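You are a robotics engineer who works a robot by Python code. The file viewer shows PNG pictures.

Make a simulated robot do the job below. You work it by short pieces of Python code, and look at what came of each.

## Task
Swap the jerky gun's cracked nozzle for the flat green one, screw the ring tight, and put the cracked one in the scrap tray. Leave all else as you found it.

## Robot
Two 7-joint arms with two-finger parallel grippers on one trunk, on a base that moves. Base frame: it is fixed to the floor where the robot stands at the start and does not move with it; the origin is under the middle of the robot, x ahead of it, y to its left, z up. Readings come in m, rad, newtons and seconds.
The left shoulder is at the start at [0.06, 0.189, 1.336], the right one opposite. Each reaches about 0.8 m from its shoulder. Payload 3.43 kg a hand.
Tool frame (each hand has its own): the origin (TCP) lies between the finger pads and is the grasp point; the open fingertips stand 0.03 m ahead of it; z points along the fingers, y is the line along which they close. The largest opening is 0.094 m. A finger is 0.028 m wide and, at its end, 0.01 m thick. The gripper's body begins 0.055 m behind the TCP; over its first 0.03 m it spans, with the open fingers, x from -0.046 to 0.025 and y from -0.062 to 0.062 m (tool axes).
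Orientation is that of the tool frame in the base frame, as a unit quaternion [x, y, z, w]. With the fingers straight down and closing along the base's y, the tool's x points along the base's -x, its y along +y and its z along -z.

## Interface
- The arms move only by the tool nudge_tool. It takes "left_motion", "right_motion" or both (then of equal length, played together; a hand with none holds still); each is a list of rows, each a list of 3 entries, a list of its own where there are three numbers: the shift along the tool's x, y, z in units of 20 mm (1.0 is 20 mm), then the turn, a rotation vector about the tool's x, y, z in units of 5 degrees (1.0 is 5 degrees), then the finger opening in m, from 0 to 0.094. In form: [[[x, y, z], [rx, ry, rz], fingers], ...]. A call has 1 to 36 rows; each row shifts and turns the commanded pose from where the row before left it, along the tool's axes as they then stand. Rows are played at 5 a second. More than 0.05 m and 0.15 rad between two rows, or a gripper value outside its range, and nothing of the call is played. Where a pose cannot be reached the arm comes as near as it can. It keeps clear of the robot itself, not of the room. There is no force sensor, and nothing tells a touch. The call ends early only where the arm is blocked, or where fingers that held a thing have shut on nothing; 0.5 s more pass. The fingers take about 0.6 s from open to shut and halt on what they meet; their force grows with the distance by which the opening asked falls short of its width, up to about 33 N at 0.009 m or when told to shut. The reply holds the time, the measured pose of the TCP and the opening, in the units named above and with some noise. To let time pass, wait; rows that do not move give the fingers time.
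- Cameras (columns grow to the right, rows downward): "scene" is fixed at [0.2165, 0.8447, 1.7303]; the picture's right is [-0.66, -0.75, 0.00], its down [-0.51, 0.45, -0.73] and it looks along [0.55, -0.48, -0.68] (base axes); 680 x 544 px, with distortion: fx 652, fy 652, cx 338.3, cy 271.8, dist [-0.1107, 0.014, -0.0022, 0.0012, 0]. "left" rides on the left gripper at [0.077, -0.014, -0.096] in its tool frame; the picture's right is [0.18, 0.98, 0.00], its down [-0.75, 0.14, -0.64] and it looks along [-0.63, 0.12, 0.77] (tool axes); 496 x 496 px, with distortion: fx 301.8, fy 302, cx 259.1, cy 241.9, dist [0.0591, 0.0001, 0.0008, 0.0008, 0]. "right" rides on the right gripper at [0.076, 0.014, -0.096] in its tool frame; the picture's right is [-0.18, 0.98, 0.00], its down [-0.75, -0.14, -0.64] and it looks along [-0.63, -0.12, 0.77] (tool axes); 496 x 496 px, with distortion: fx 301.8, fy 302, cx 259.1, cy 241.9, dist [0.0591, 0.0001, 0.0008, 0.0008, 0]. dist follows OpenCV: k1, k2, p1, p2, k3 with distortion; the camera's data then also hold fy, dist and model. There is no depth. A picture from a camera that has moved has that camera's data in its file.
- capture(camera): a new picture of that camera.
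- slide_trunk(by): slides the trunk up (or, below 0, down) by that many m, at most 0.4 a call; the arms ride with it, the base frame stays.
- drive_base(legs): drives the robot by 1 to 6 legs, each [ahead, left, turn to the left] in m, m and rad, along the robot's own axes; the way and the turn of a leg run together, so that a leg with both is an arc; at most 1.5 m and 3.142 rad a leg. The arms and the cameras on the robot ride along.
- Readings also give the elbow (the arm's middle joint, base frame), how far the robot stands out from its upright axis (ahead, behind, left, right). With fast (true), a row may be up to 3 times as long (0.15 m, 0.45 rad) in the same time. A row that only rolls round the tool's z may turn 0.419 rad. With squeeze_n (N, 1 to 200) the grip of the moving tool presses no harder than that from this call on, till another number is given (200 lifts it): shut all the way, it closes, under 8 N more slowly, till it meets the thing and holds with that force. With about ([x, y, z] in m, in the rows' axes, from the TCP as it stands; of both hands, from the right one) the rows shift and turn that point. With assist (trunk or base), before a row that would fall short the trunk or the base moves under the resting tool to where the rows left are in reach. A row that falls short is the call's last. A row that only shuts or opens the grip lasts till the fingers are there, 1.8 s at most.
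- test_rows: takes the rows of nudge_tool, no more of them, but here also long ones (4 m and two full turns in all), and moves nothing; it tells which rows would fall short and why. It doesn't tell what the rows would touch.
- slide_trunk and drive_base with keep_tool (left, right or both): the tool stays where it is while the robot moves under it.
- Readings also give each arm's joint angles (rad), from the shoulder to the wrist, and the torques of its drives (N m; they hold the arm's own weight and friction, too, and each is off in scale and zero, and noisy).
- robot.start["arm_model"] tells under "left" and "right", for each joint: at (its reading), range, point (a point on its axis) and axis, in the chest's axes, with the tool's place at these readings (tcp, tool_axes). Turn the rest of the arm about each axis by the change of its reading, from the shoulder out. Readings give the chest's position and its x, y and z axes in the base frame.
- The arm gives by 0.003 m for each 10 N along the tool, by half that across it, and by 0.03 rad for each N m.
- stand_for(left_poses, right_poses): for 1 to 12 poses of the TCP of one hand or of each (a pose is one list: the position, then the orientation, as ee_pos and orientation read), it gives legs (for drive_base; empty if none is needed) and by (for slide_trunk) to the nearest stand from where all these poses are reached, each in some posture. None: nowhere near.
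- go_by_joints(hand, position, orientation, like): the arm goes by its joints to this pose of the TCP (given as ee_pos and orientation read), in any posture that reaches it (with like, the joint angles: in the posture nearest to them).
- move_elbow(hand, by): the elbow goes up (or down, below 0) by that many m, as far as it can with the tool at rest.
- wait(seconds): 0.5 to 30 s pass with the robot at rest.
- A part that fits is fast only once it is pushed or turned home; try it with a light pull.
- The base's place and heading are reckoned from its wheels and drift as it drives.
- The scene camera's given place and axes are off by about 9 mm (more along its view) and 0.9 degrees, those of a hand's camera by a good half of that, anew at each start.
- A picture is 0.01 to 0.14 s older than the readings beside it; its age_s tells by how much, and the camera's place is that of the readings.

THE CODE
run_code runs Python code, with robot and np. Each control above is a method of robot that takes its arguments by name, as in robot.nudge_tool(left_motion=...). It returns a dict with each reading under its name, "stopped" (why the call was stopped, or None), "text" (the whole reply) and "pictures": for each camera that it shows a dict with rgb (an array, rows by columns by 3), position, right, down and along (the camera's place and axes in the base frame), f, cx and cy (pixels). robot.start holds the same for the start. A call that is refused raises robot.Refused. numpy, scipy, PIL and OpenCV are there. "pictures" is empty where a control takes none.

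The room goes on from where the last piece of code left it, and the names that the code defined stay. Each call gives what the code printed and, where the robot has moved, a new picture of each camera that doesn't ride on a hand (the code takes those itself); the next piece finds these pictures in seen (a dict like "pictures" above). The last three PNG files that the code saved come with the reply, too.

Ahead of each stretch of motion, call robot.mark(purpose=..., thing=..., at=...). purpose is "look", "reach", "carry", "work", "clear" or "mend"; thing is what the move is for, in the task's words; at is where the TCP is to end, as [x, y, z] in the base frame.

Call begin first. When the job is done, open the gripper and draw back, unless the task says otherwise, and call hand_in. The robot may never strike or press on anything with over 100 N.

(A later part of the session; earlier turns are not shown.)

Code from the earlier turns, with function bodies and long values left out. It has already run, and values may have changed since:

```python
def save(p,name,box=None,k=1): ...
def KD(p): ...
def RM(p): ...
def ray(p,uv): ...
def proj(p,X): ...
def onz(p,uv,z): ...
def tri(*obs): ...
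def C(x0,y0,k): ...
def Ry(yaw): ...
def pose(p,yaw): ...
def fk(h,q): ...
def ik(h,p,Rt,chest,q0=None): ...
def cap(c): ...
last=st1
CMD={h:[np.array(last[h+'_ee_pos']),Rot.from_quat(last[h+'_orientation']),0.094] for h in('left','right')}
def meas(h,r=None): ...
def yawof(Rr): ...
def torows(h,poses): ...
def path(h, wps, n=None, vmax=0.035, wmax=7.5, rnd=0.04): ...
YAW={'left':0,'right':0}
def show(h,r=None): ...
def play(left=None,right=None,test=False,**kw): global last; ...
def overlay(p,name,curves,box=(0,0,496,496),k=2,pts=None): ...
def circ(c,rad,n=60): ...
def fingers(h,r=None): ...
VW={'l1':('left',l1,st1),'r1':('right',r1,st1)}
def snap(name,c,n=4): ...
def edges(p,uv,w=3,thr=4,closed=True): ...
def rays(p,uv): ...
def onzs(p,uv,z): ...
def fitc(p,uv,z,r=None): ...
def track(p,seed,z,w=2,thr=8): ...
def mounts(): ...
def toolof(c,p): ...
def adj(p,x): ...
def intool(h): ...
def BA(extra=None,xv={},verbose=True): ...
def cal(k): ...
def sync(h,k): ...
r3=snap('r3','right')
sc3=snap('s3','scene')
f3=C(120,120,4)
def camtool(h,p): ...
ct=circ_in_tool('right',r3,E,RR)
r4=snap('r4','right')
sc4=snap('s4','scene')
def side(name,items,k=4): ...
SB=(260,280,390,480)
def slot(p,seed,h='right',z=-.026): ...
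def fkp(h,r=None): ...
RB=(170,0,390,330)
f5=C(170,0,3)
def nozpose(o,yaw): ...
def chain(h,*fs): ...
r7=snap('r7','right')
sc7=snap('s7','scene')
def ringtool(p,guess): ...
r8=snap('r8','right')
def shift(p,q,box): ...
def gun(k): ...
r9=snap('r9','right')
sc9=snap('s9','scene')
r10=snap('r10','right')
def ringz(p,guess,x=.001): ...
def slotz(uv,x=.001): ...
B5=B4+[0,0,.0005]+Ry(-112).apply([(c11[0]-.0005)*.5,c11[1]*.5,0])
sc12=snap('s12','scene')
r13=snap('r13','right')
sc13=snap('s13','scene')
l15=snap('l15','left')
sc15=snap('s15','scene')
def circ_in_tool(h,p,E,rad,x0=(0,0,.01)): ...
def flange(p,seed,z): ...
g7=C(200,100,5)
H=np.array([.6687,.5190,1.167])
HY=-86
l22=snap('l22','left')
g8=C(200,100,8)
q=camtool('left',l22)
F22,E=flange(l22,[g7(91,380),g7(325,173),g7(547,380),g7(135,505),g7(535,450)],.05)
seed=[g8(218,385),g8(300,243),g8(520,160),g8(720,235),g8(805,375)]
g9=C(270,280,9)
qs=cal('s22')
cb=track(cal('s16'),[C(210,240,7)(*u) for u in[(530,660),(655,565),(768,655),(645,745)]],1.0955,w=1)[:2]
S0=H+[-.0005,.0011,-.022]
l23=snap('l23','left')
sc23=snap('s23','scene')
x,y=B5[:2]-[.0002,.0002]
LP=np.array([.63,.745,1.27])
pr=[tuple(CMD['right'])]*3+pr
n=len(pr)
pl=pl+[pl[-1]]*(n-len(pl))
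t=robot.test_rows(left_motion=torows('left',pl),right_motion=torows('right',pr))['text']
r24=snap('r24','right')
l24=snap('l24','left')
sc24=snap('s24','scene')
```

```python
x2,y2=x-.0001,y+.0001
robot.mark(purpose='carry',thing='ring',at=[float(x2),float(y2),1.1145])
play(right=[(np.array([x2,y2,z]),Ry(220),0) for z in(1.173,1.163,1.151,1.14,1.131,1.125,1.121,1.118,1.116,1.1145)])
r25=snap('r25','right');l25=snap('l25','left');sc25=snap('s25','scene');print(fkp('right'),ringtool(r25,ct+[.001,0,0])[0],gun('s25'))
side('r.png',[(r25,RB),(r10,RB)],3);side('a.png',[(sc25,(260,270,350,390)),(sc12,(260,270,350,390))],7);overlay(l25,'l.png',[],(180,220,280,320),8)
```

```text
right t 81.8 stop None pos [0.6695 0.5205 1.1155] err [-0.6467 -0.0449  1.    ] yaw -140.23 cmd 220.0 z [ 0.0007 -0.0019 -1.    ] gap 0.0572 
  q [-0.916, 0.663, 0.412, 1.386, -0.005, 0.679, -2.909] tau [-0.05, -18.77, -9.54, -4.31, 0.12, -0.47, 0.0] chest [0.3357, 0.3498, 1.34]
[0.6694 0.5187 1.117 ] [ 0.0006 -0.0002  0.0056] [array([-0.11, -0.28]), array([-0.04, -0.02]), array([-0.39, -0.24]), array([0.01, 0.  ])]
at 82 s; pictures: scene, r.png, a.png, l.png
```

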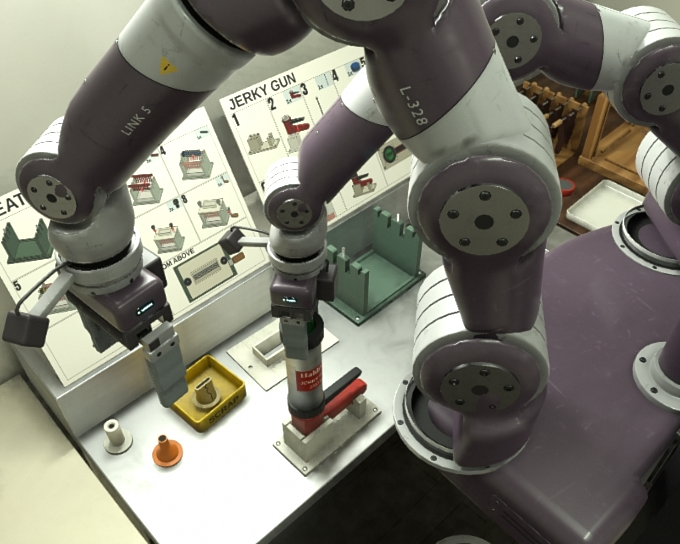

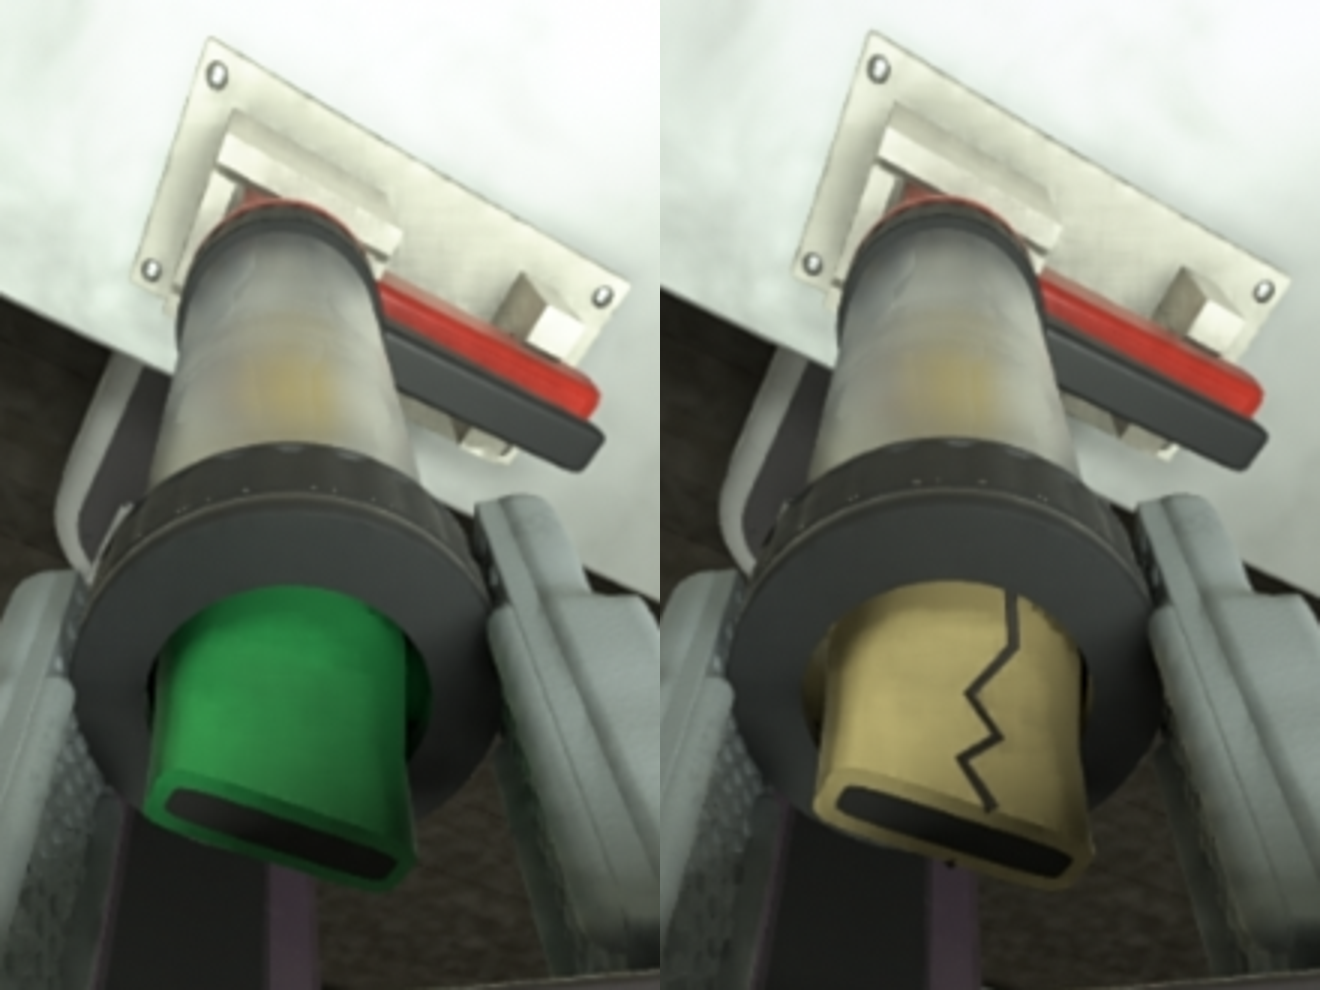

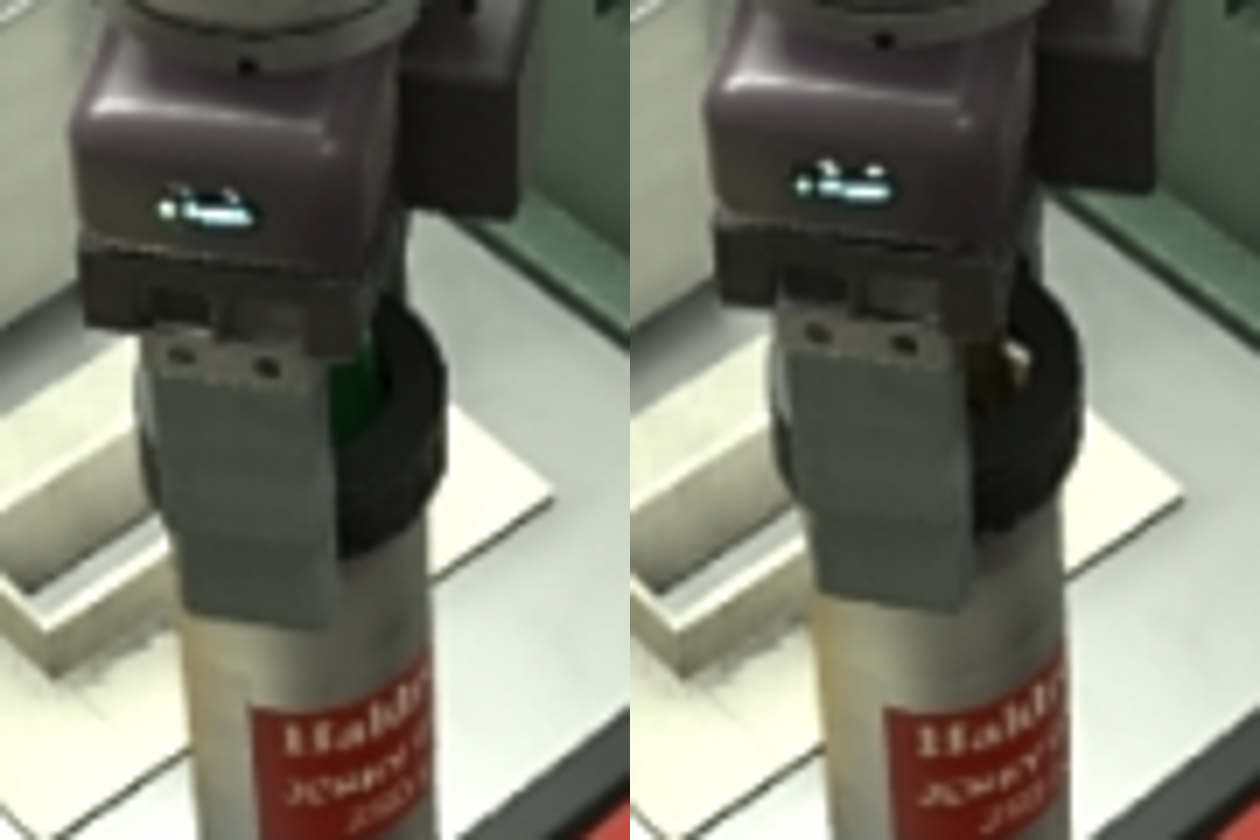

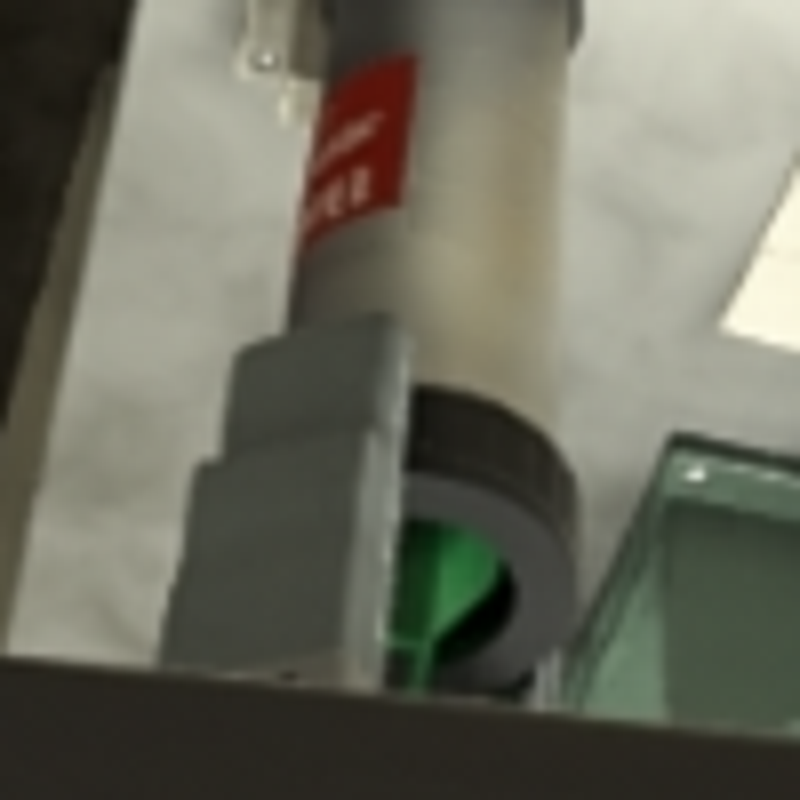

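```python
T0=np.array([x2-.0003,y2-.0005,1.1132])
robot.mark(purpose='work',thing='ring',at=[float(T0[0]),float(T0[1]),1.106])
play(right=chain('right',[(T0,Ry(218),0)],lambda:path('right',[(T0-[0,0,.0028],-112,0)],wmax=18)))
r26=snap('r26','right');l26=snap('l26','left');sc26=snap('s26','scene');print(fkp('right'),ringtool(r26,ct+[.001,0,0])[0],gun('s26'))
side('r.png',[(r26,RB),(r9,RB)],3);side('a.png',[(sc26,SB),(sc9,SB)],5)
```

```text
right t 86.6 stop None pos [0.67   0.5176 1.1126] err [ 0.1533 -2.4449  2.2   ] yaw -112.33 cmd -112.0 z [ 0.0044  0.0006 -1.    ] gap 0.0572 
  q [-0.916, 0.656, 0.433, 1.379, -0.007, 0.667, 2.887] tau [-0.6, -16.76, -8.21, -2.65, 0.29, 0.09, 0.05] chest [0.3359, 0.3496, 1.34]
[0.6694 0.5179 1.114 ] [-0.0001  0.      0.006 ] [array([ 0.27, -0.46]), array([ 0.16, -0.12]), array([ 0.16, -0.24]), array([0.01, 0.  ])]
at 87 s; pictures: scene, r.png, a.png
```

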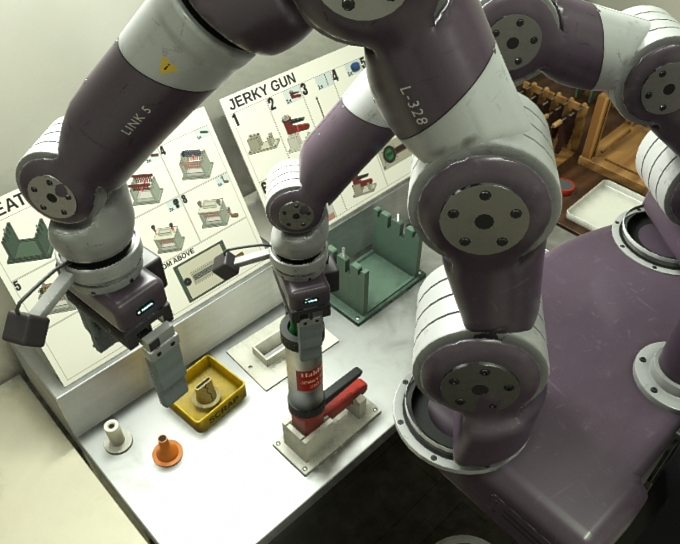

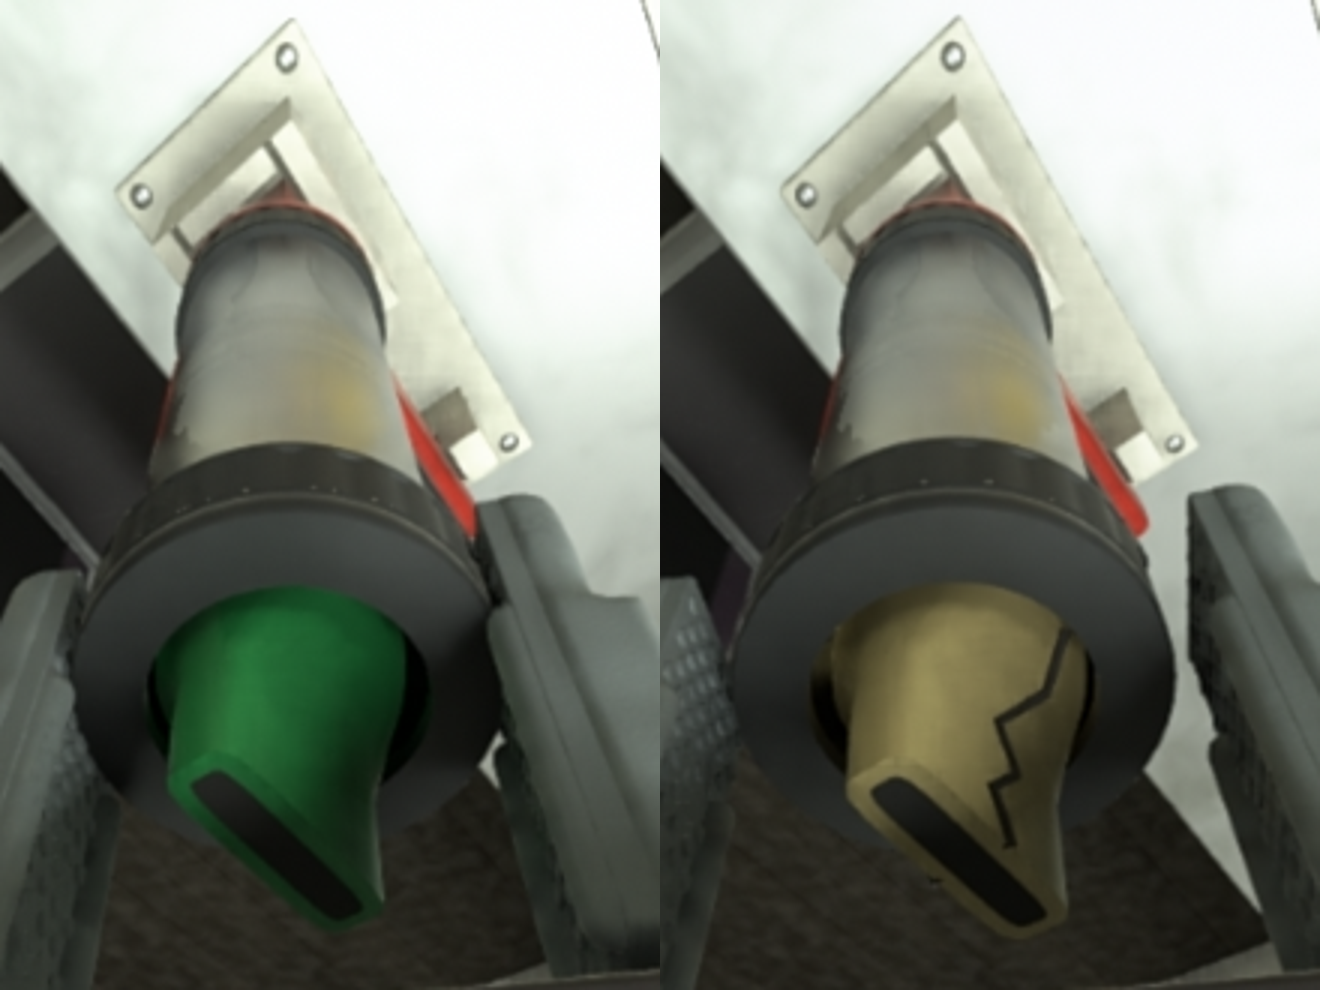

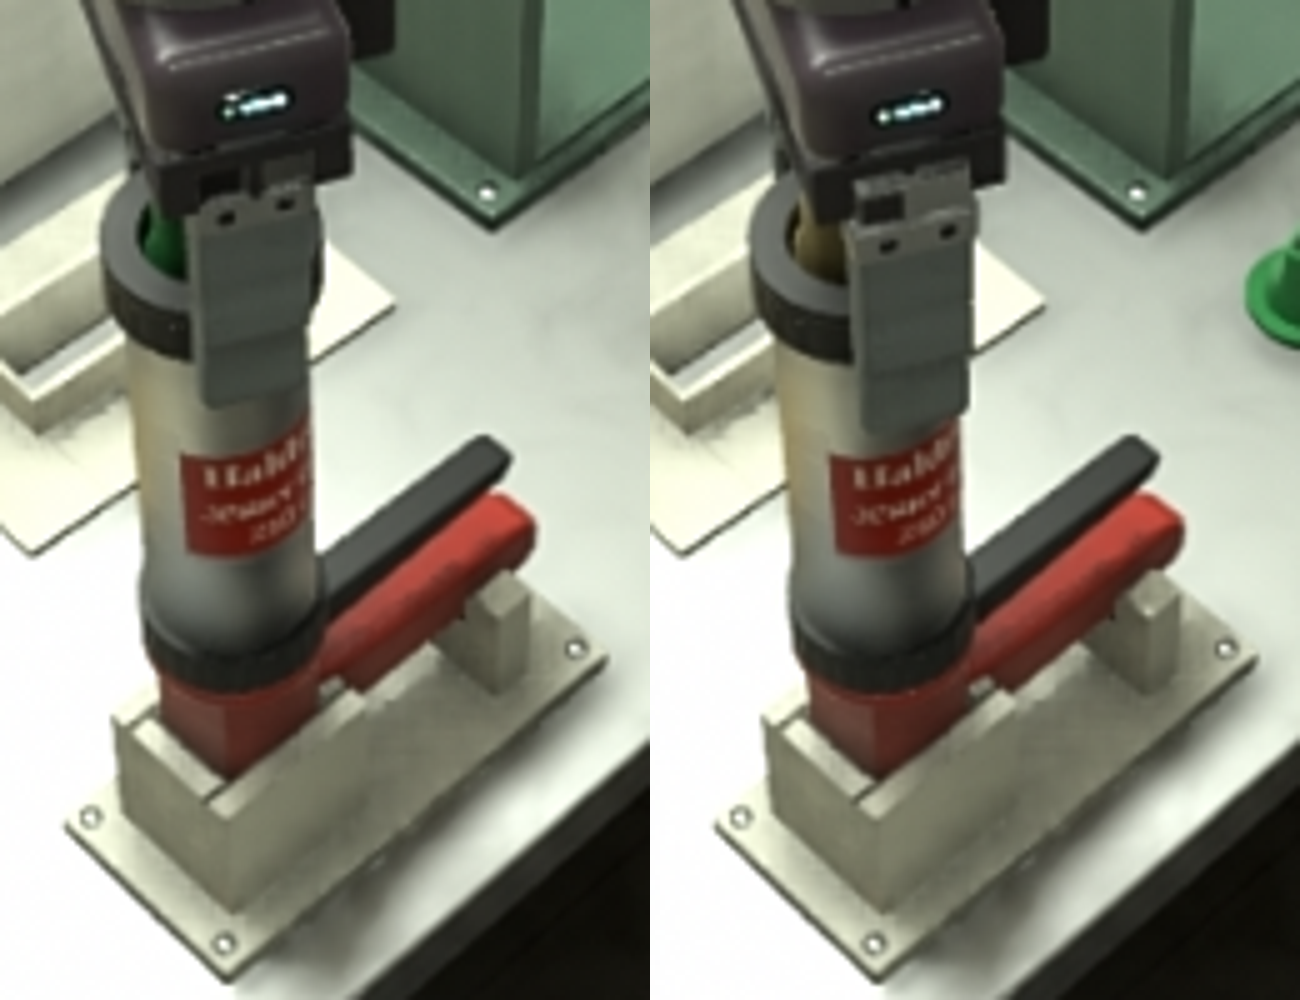

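```python
def hgt(p,uv,x=.0005): return round((slotz(uv,x)-ringz(p,ct+[x,0,0],x))*1000,2)
print(hgt(r3,f3(573,706),-.0005),hgt(r9,f5(298,851)),hgt(r25,f5(281,834)),hgt(r26,f5(276,846)))
XY=np.array([.6701,.5203])
def P3(z): return np.r_[XY,z]
def rewind(z,yaw=220):
    p=CMD['right'][0];y0=YAW['right']
    play(right=chain('right',[(np.r_[p[:2],z],Ry(y0),.072),(np.r_[p[:2],z],Ry(y0),.072)],lambda:path('right',[(P3(z),yaw,.072)],wmax=22.5)))
def stroke(p,y0,y1,press=.0005,wmax=19):
    play(right=chain('right',[(p,Ry(y0),.066),(p,Ry(y0),0)],lambda:path('right',[(p-[0,0,.003*(y0-y1)/360+press],y1,0)],wmax=wmax)))
def look(n):
    r_=snap('r%d'%n,'right');snap('l%d'%n,'left');s_=snap('s%d'%n,'scene');c=ringtool(r_,ct+[.0007,0,0])[0];print(' fk',fkp('right'),'ring',c,gun('s%d'%n));return r_,s_,c
robot.mark(purpose='work',thing='ring',at=[float(XY[0]),float(XY[1]),1.109])
rewind(1.112)
r27,sc27,c=look(27);assert np.linalg.norm(c[:2])<.003
p=P3(1.112)+Ry(220).apply([(c[0]-.0005)*.6,c[1]*.6,0]);print(p)
stroke(p,220,-112)
r28,sc28,c=look(28)
side('r.png',[(r28,RB),(r7,RB)],3);side('a.png',[(sc28,SB),(sc7,SB)],5);side('l.png',[(r27,RB),(r8,RB)],3)
```

```text
-30.41 -25.65 -22.89 -24.31
right t 90.8 stop None pos [0.6699 0.5189 1.114 ] err [-0.2 -1.4  2. ] yaw -139.87 cmd 220.0 z [ 0.0007 -0.0019 -1.    ] gap 0.0723 
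  q [-0.916, 0.658, 0.438, 1.363, -0.003, 0.682, -2.918] tau [0.22, -18.38, -9.56, -3.69, 0.06, -0.11, 0.04] chest [0.3358, 0.3498, 1.34]
 fk [0.6696 0.5192 1.1145] ring [0.0013 0.0001 0.0047] [array([ 0.15, -0.54]), array([ 0.15, -0.13]), array([ 0.13, -0.25]), array([0.01, 0.  ])]
[0.6705 0.5206 1.112 ]
right t 95.9 stop None pos [0.6699 0.5189 1.1103] err [-0.5892 -1.673   1.5667] yaw -112.02 cmd -112.0 z [ 0.0028 -0.0005 -1.    ] gap 0.0576 
  q [-0.916, 0.653, 0.456, 1.356, -0.002, 0.672, 2.878] tau [0.06, -16.7, -8.8, -2.89, 0.06, 0.27, -0.01] chest [0.3357, 0.3498, 1.34]
 fk [0.6692 0.5189 1.1118] ring [0.0019 0.0003 0.0041] [array([ 0.07, -0.21]), array([ 0.18, -0.11]), array([0.57, 0.17]), array([ 0.01, -0.  ])]
at 96 s; pictures: scene, r.png, a.png, l.png
```

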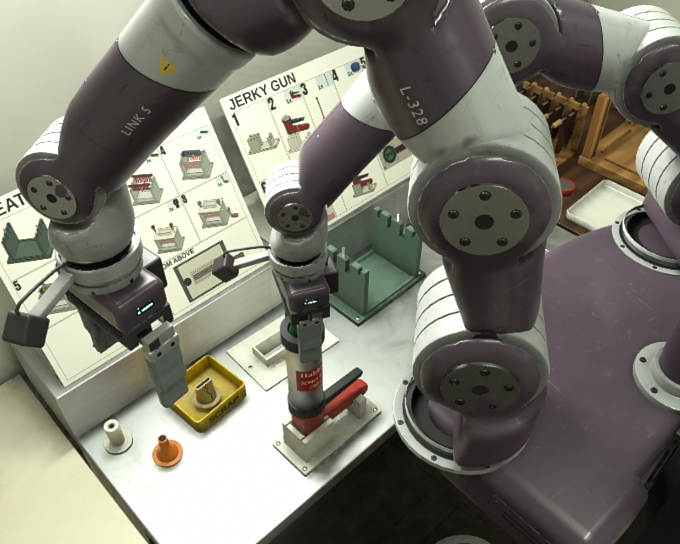

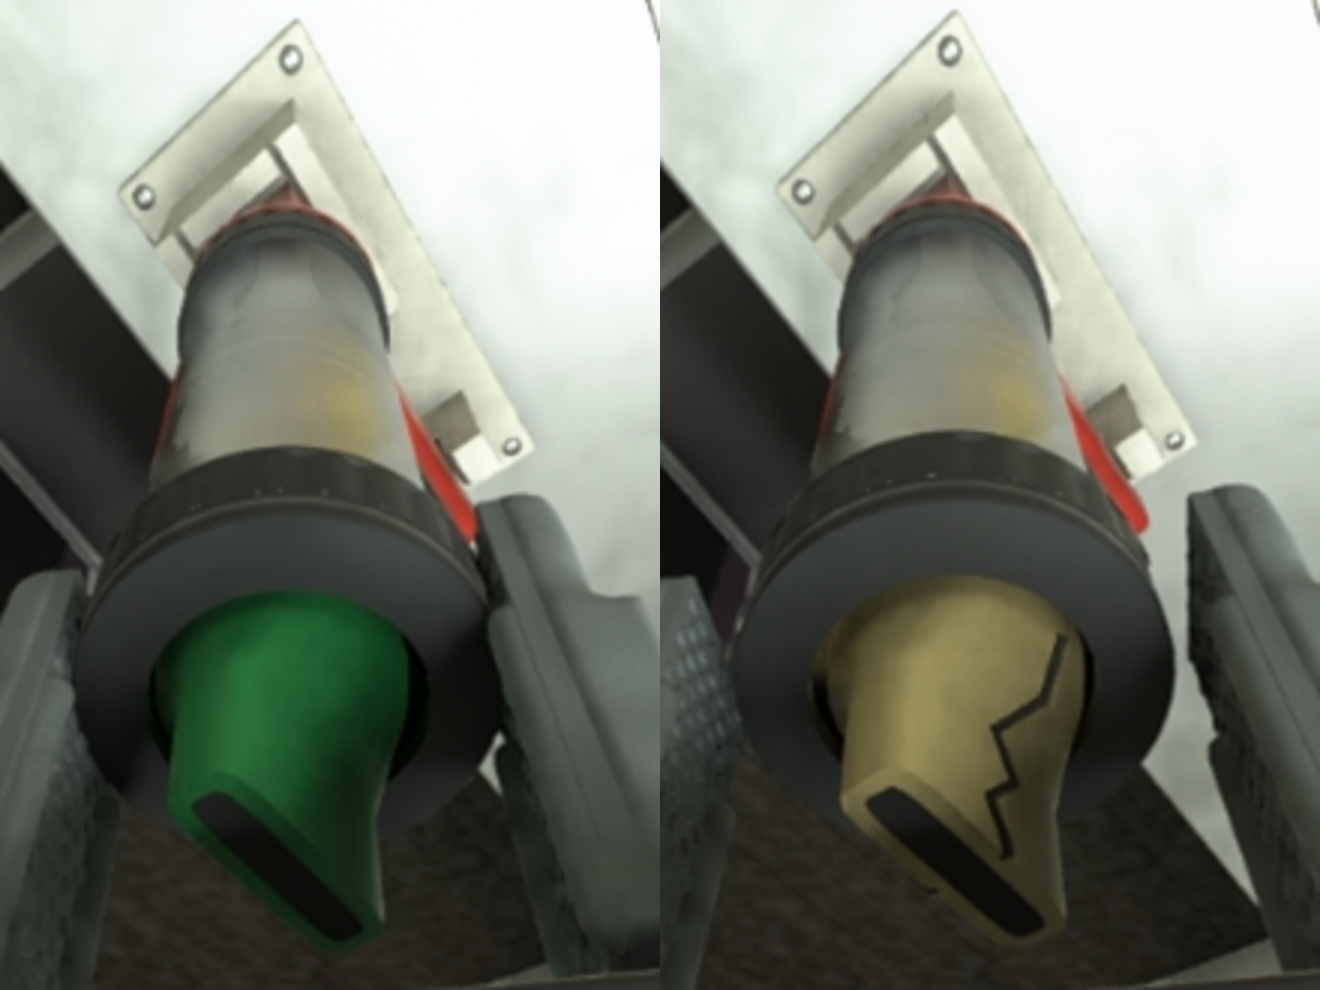

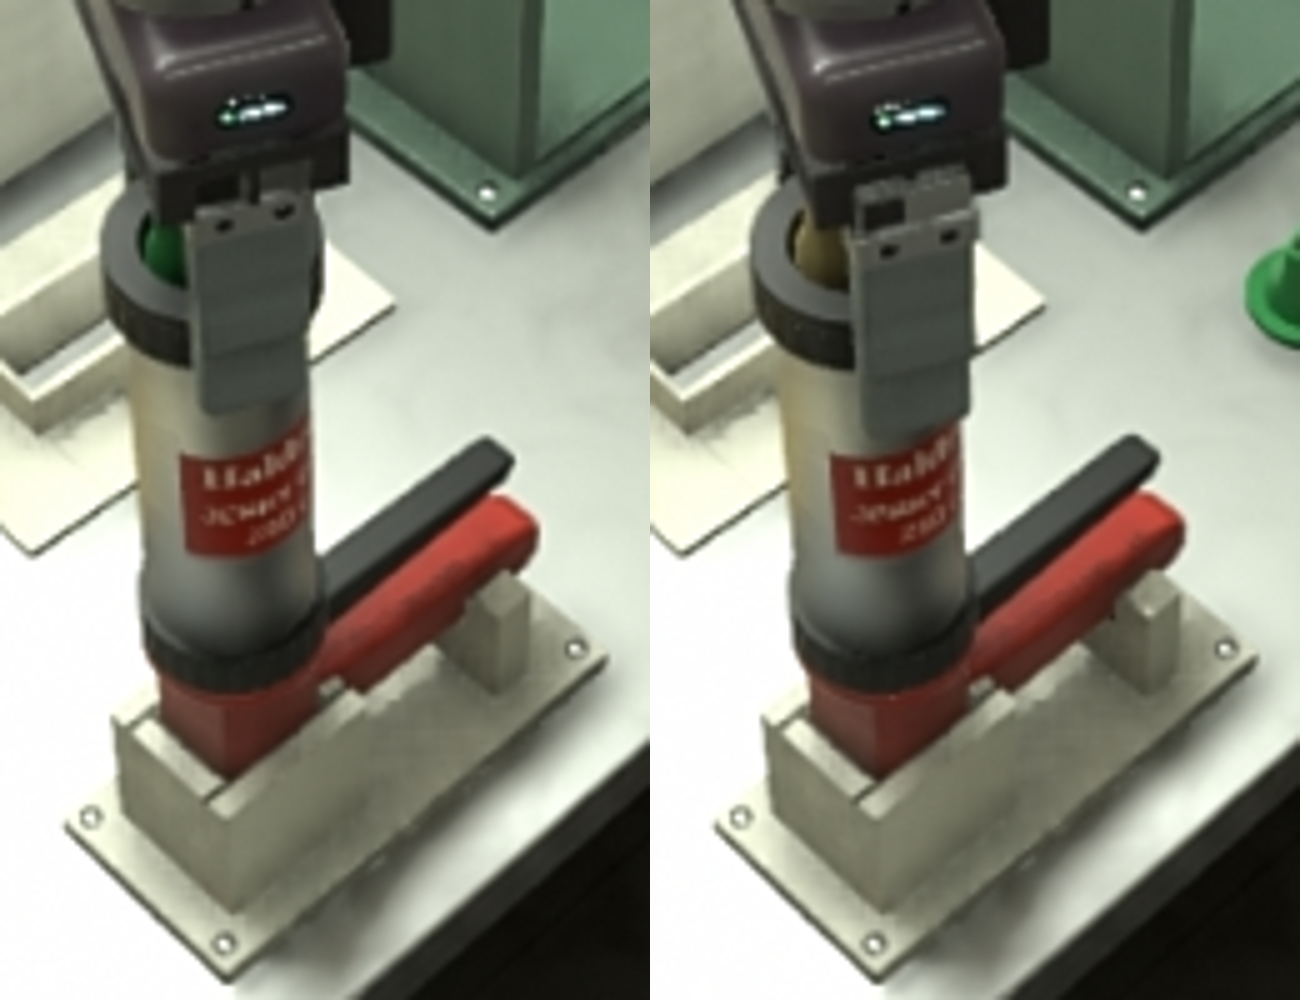

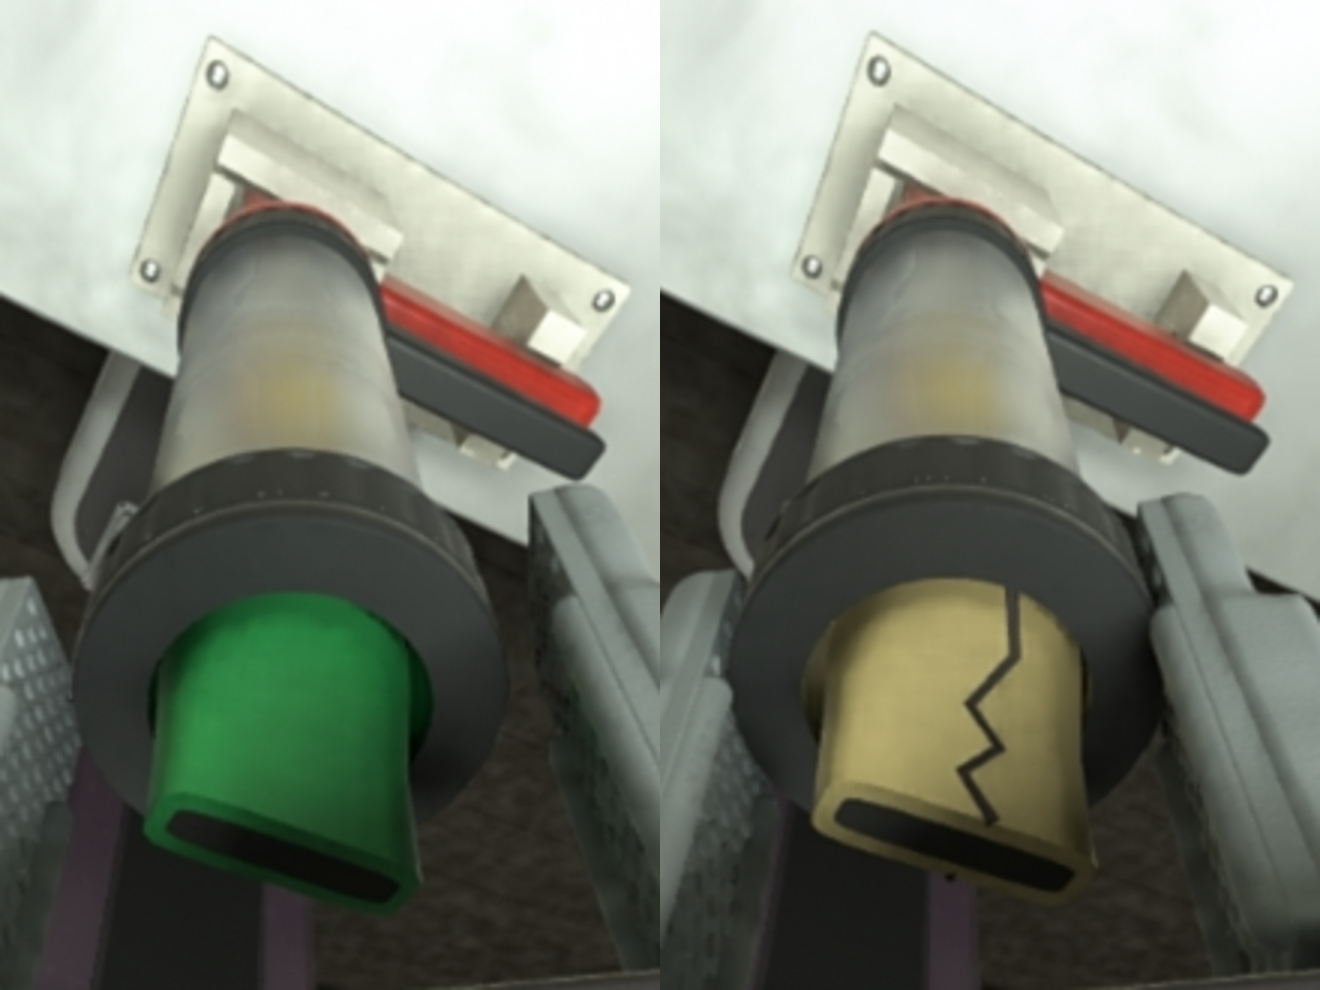

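```python
def ringsh(k):
    p=VW[k][1];u=shift(sc3,p,(279,334,296,354));v=shift(sc3,p,(294,378,316,396));return u,v,round(-(u[1]-1.5*v[1])/.56,2)
for k in('s7','s9','s11','s26','s28'):print(k,ringsh(k))
print(hgt(r7,f5(294,862)),hgt(r27,f5(282,856)),hgt(r28,f5(277,866)))
robot.mark(purpose='work',thing='ring',at=[float(XY[0]),float(XY[1]),1.107])
rewind(1.1097)
r29,sc29,c=look(29);assert np.linalg.norm(c[:2])<.003
p=P3(1.1097)+Ry(220).apply([(c[0]-.0008)*.5,c[1]*.6,0]);print(p)
stroke(p,220,-75)
r30,sc30,c=look(30)
side('r.png',[(r30,RB),(r4,RB)],3);side('a.png',[(sc30,SB),(sc4,SB)],5)
```

```text
s7 (array([ 0.64, -0.92]), array([ 0.2 , -0.46]), np.float64(0.41))
s9 (array([ 0.71, -1.69]), array([-0. , -0.3]), np.float64(2.21))
s11 (array([ 1.35, -2.61]), array([0.47, 0.02]), np.float64(4.71))
s26 (array([ 1.24, -1.91]), array([ 0.17, -0.42]), np.float64(2.29))
s28 (array([ 0.86, -1.08]), array([-0.  , -0.18]), np.float64(1.45))
-28.54 -26.36 -27.18
right t 100.1 stop None pos [0.6694 0.5188 1.1101] err [-0.7 -1.5  0.4] yaw -139.91 cmd 220.0 z [ 0.0019  0.0007 -1.    ] gap 0.0718 
  q [-0.915, 0.649, 0.461, 1.351, 0.0, 0.675, -2.922] tau [0.53, -17.93, -10.06, -4.12, 0.06, -0.13, -0.01] chest [0.3357, 0.3496, 1.34]
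 fk [0.6696 0.5191 1.1129] ring [ 0.0002 -0.0004  0.0069] [array([-0.09, -0.47]), array([ 0.14, -0.13]), array([0.52, 0.13]), array([ 0.01, -0.  ])]
[0.6697 0.5203 1.1097]
right t 104.9 stop None pos [0.6697 0.5187 1.1082] err [ 0.0189 -1.5988  1.4583] yaw -75.46 cmd -75.0 z [ 0.0068  0.0023 -1.    ] gap 0.0579 
  q [-0.916, 0.649, 0.471, 1.346, -0.003, 0.668, 2.241] tau [-0.58, -16.93, -8.64, -2.93, 0.12, -0.12, 0.08] chest [0.3356, 0.3495, 1.34]
 fk [0.6694 0.5189 1.1103] ring [-0.0001 -0.0002  0.0073] [array([ 0.18, -0.01]), array([ 0.21, -0.07]), array([0.63, 0.13]), array([ 0.01, -0.  ])]
at 105 s; pictures: scene, r.png, a.png
```

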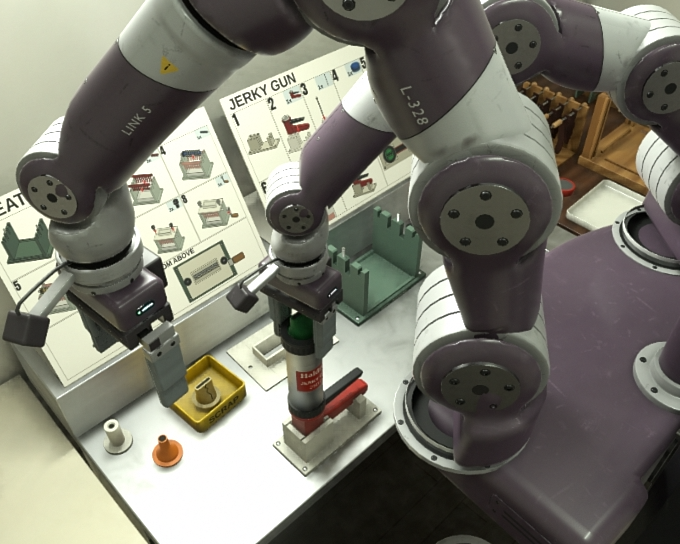

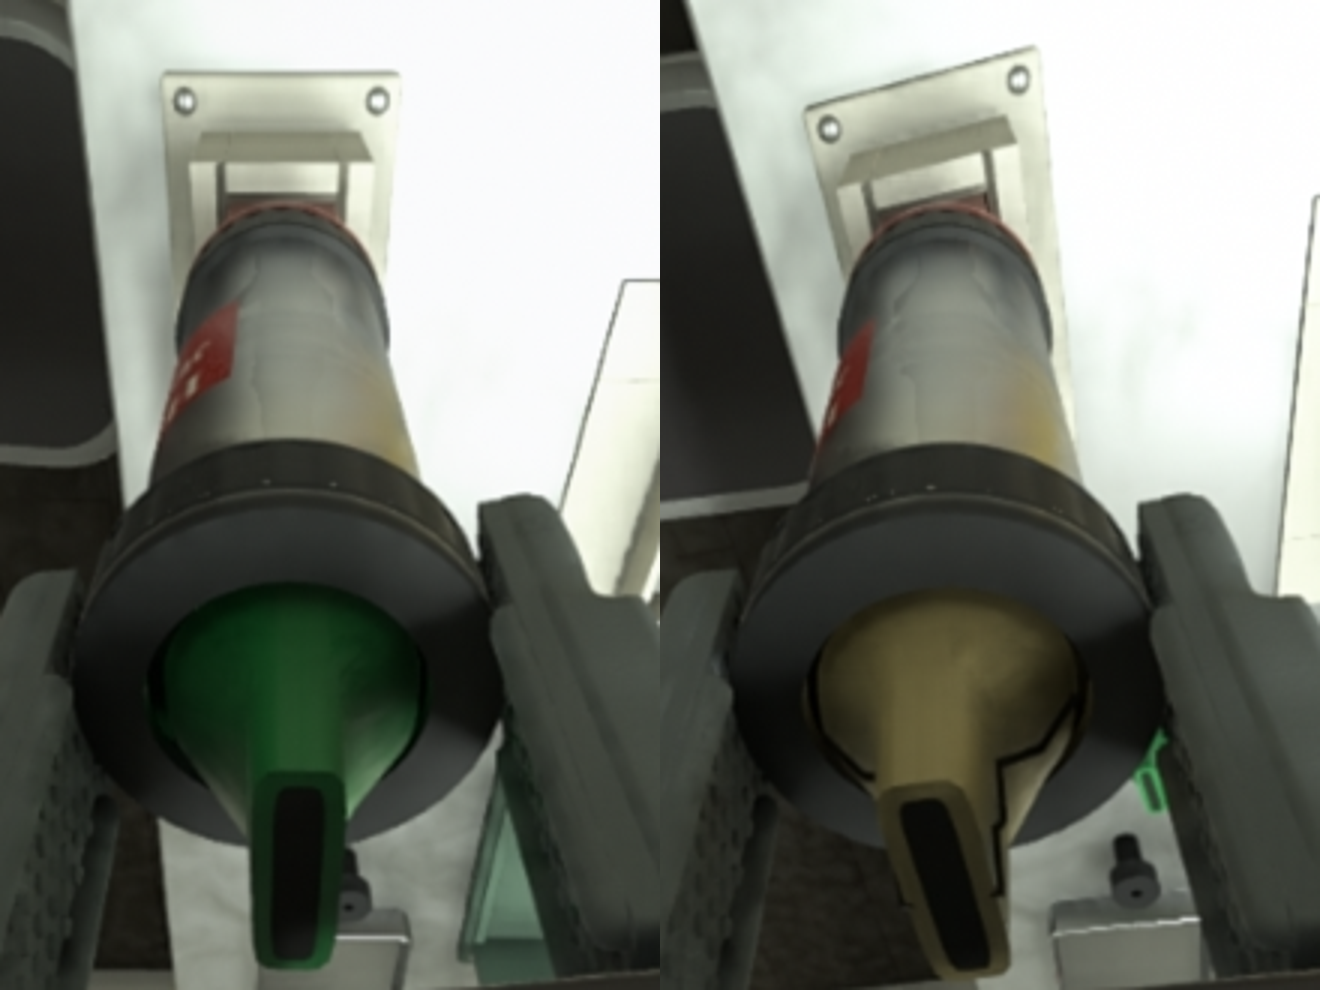

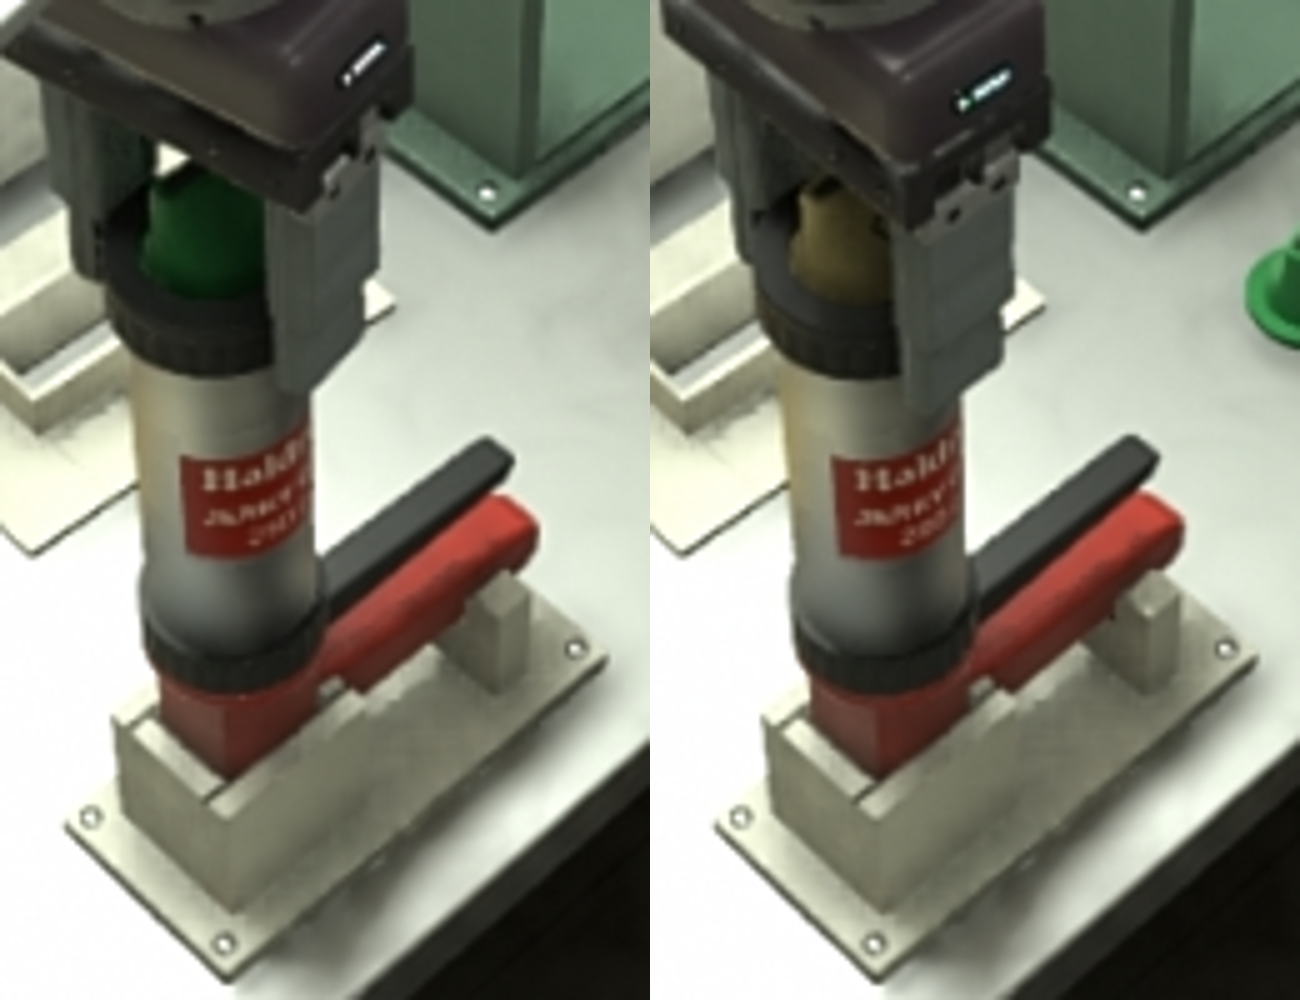

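```python
robot.mark(purpose='work',thing='ring',at=[float(XY[0]),float(XY[1]),1.106])
XY=np.array([.6699,.5202])
rewind(1.107,110)
r31,sc31,c=look(31);assert np.linalg.norm(c[:2])<.003
p=P3(1.107)+Ry(110).apply([(c[0]-.0005)*.5,c[1]*.6,0]);print(p)
stroke(p,110,20,wmax=15)
def more(dy,n=3):
    play(right=path('right',[(CMD['right'][0]-[0,0,.003*dy/360],YAW['right']-dy,0)],n=n))
while abs(last['right_joint torques'][6])<.25 and YAW['right']>-85 and not last['stopped']:
    more(24)
r32,sc32,c=look(32)
side('r.png',[(r32,RB),(r4,RB)],3);side('a.png',[(sc32,SB),(sc4,SB)],5)
```

```text
right t 108.2 stop None pos [0.6698 0.5183 1.1077] err [-0.1 -1.9  0.7] yaw 109.95 cmd 110.0 z [ 0.0056  0.001  -1.    ] gap 0.0721 
  q [-0.916, 0.649, 0.473, 1.346, -0.003, 0.67, -0.998] tau [0.36, -17.52, -10.19, -4.11, 0.13, 0.1, 0.01] chest [0.3355, 0.3497, 1.34]
 fk [0.6685 0.5183 1.1096] ring [ 0.0002 -0.0008  0.0058] [array([-0.04, -0.46]), array([ 0.16, -0.13]), array([0.46, 0.07]), array([ 0.01, -0.  ])]
[0.6703 0.5205 1.107 ]
right t 111.0 stop None pos [0.6689 0.5185 1.1072] err [-1.4017 -2.0181  1.45  ] yaw 19.7 cmd 20.0 z [ 0.0003 -0.002  -1.    ] gap 0.0575 
  q [-0.916, 0.653, 0.473, 1.339, -0.002, 0.674, 0.579] tau [0.17, -16.8, -9.03, -3.42, 0.12, 0.06, 0.1] chest [0.3356, 0.3496, 1.34]
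right t 111.9 stop None pos [0.669  0.5187 1.107 ] err [-1.3017 -1.8181  1.45  ] yaw -4.13 cmd -4.0 z [ 0.0039 -0.0041 -1.    ] gap 0.0575 
  q [-0.916, 0.654, 0.473, 1.337, -0.003, 0.675, 0.993] tau [0.14, -16.3, -9.15, -3.65, 0.09, -0.2, 0.07] chest [0.3356, 0.3497, 1.34]
right t 112.8 stop None pos [0.669  0.5189 1.1068] err [-1.3017 -1.6181  1.45  ] yaw -26.35 cmd -28.0 z [ 0.0015 -0.0024 -1.    ] gap 0.0576 
  q [-0.918, 0.656, 0.473, 1.333, -0.005, 0.677, 1.388] tau [0.64, -16.09, -9.39, -3.85, 0.66, -0.1, 1.21] chest [0.3356, 0.3495, 1.34]
 fk [0.6695 0.5202 1.109 ] ring [ 0.0005 -0.0001  0.006 ] [array([-0.19, -0.34]), array([ 0.11, -0.11]), array([0.54, 0.16]), array([ 0.01, -0.  ])]
at 113 s; pictures: scene, r.png, a.png
```

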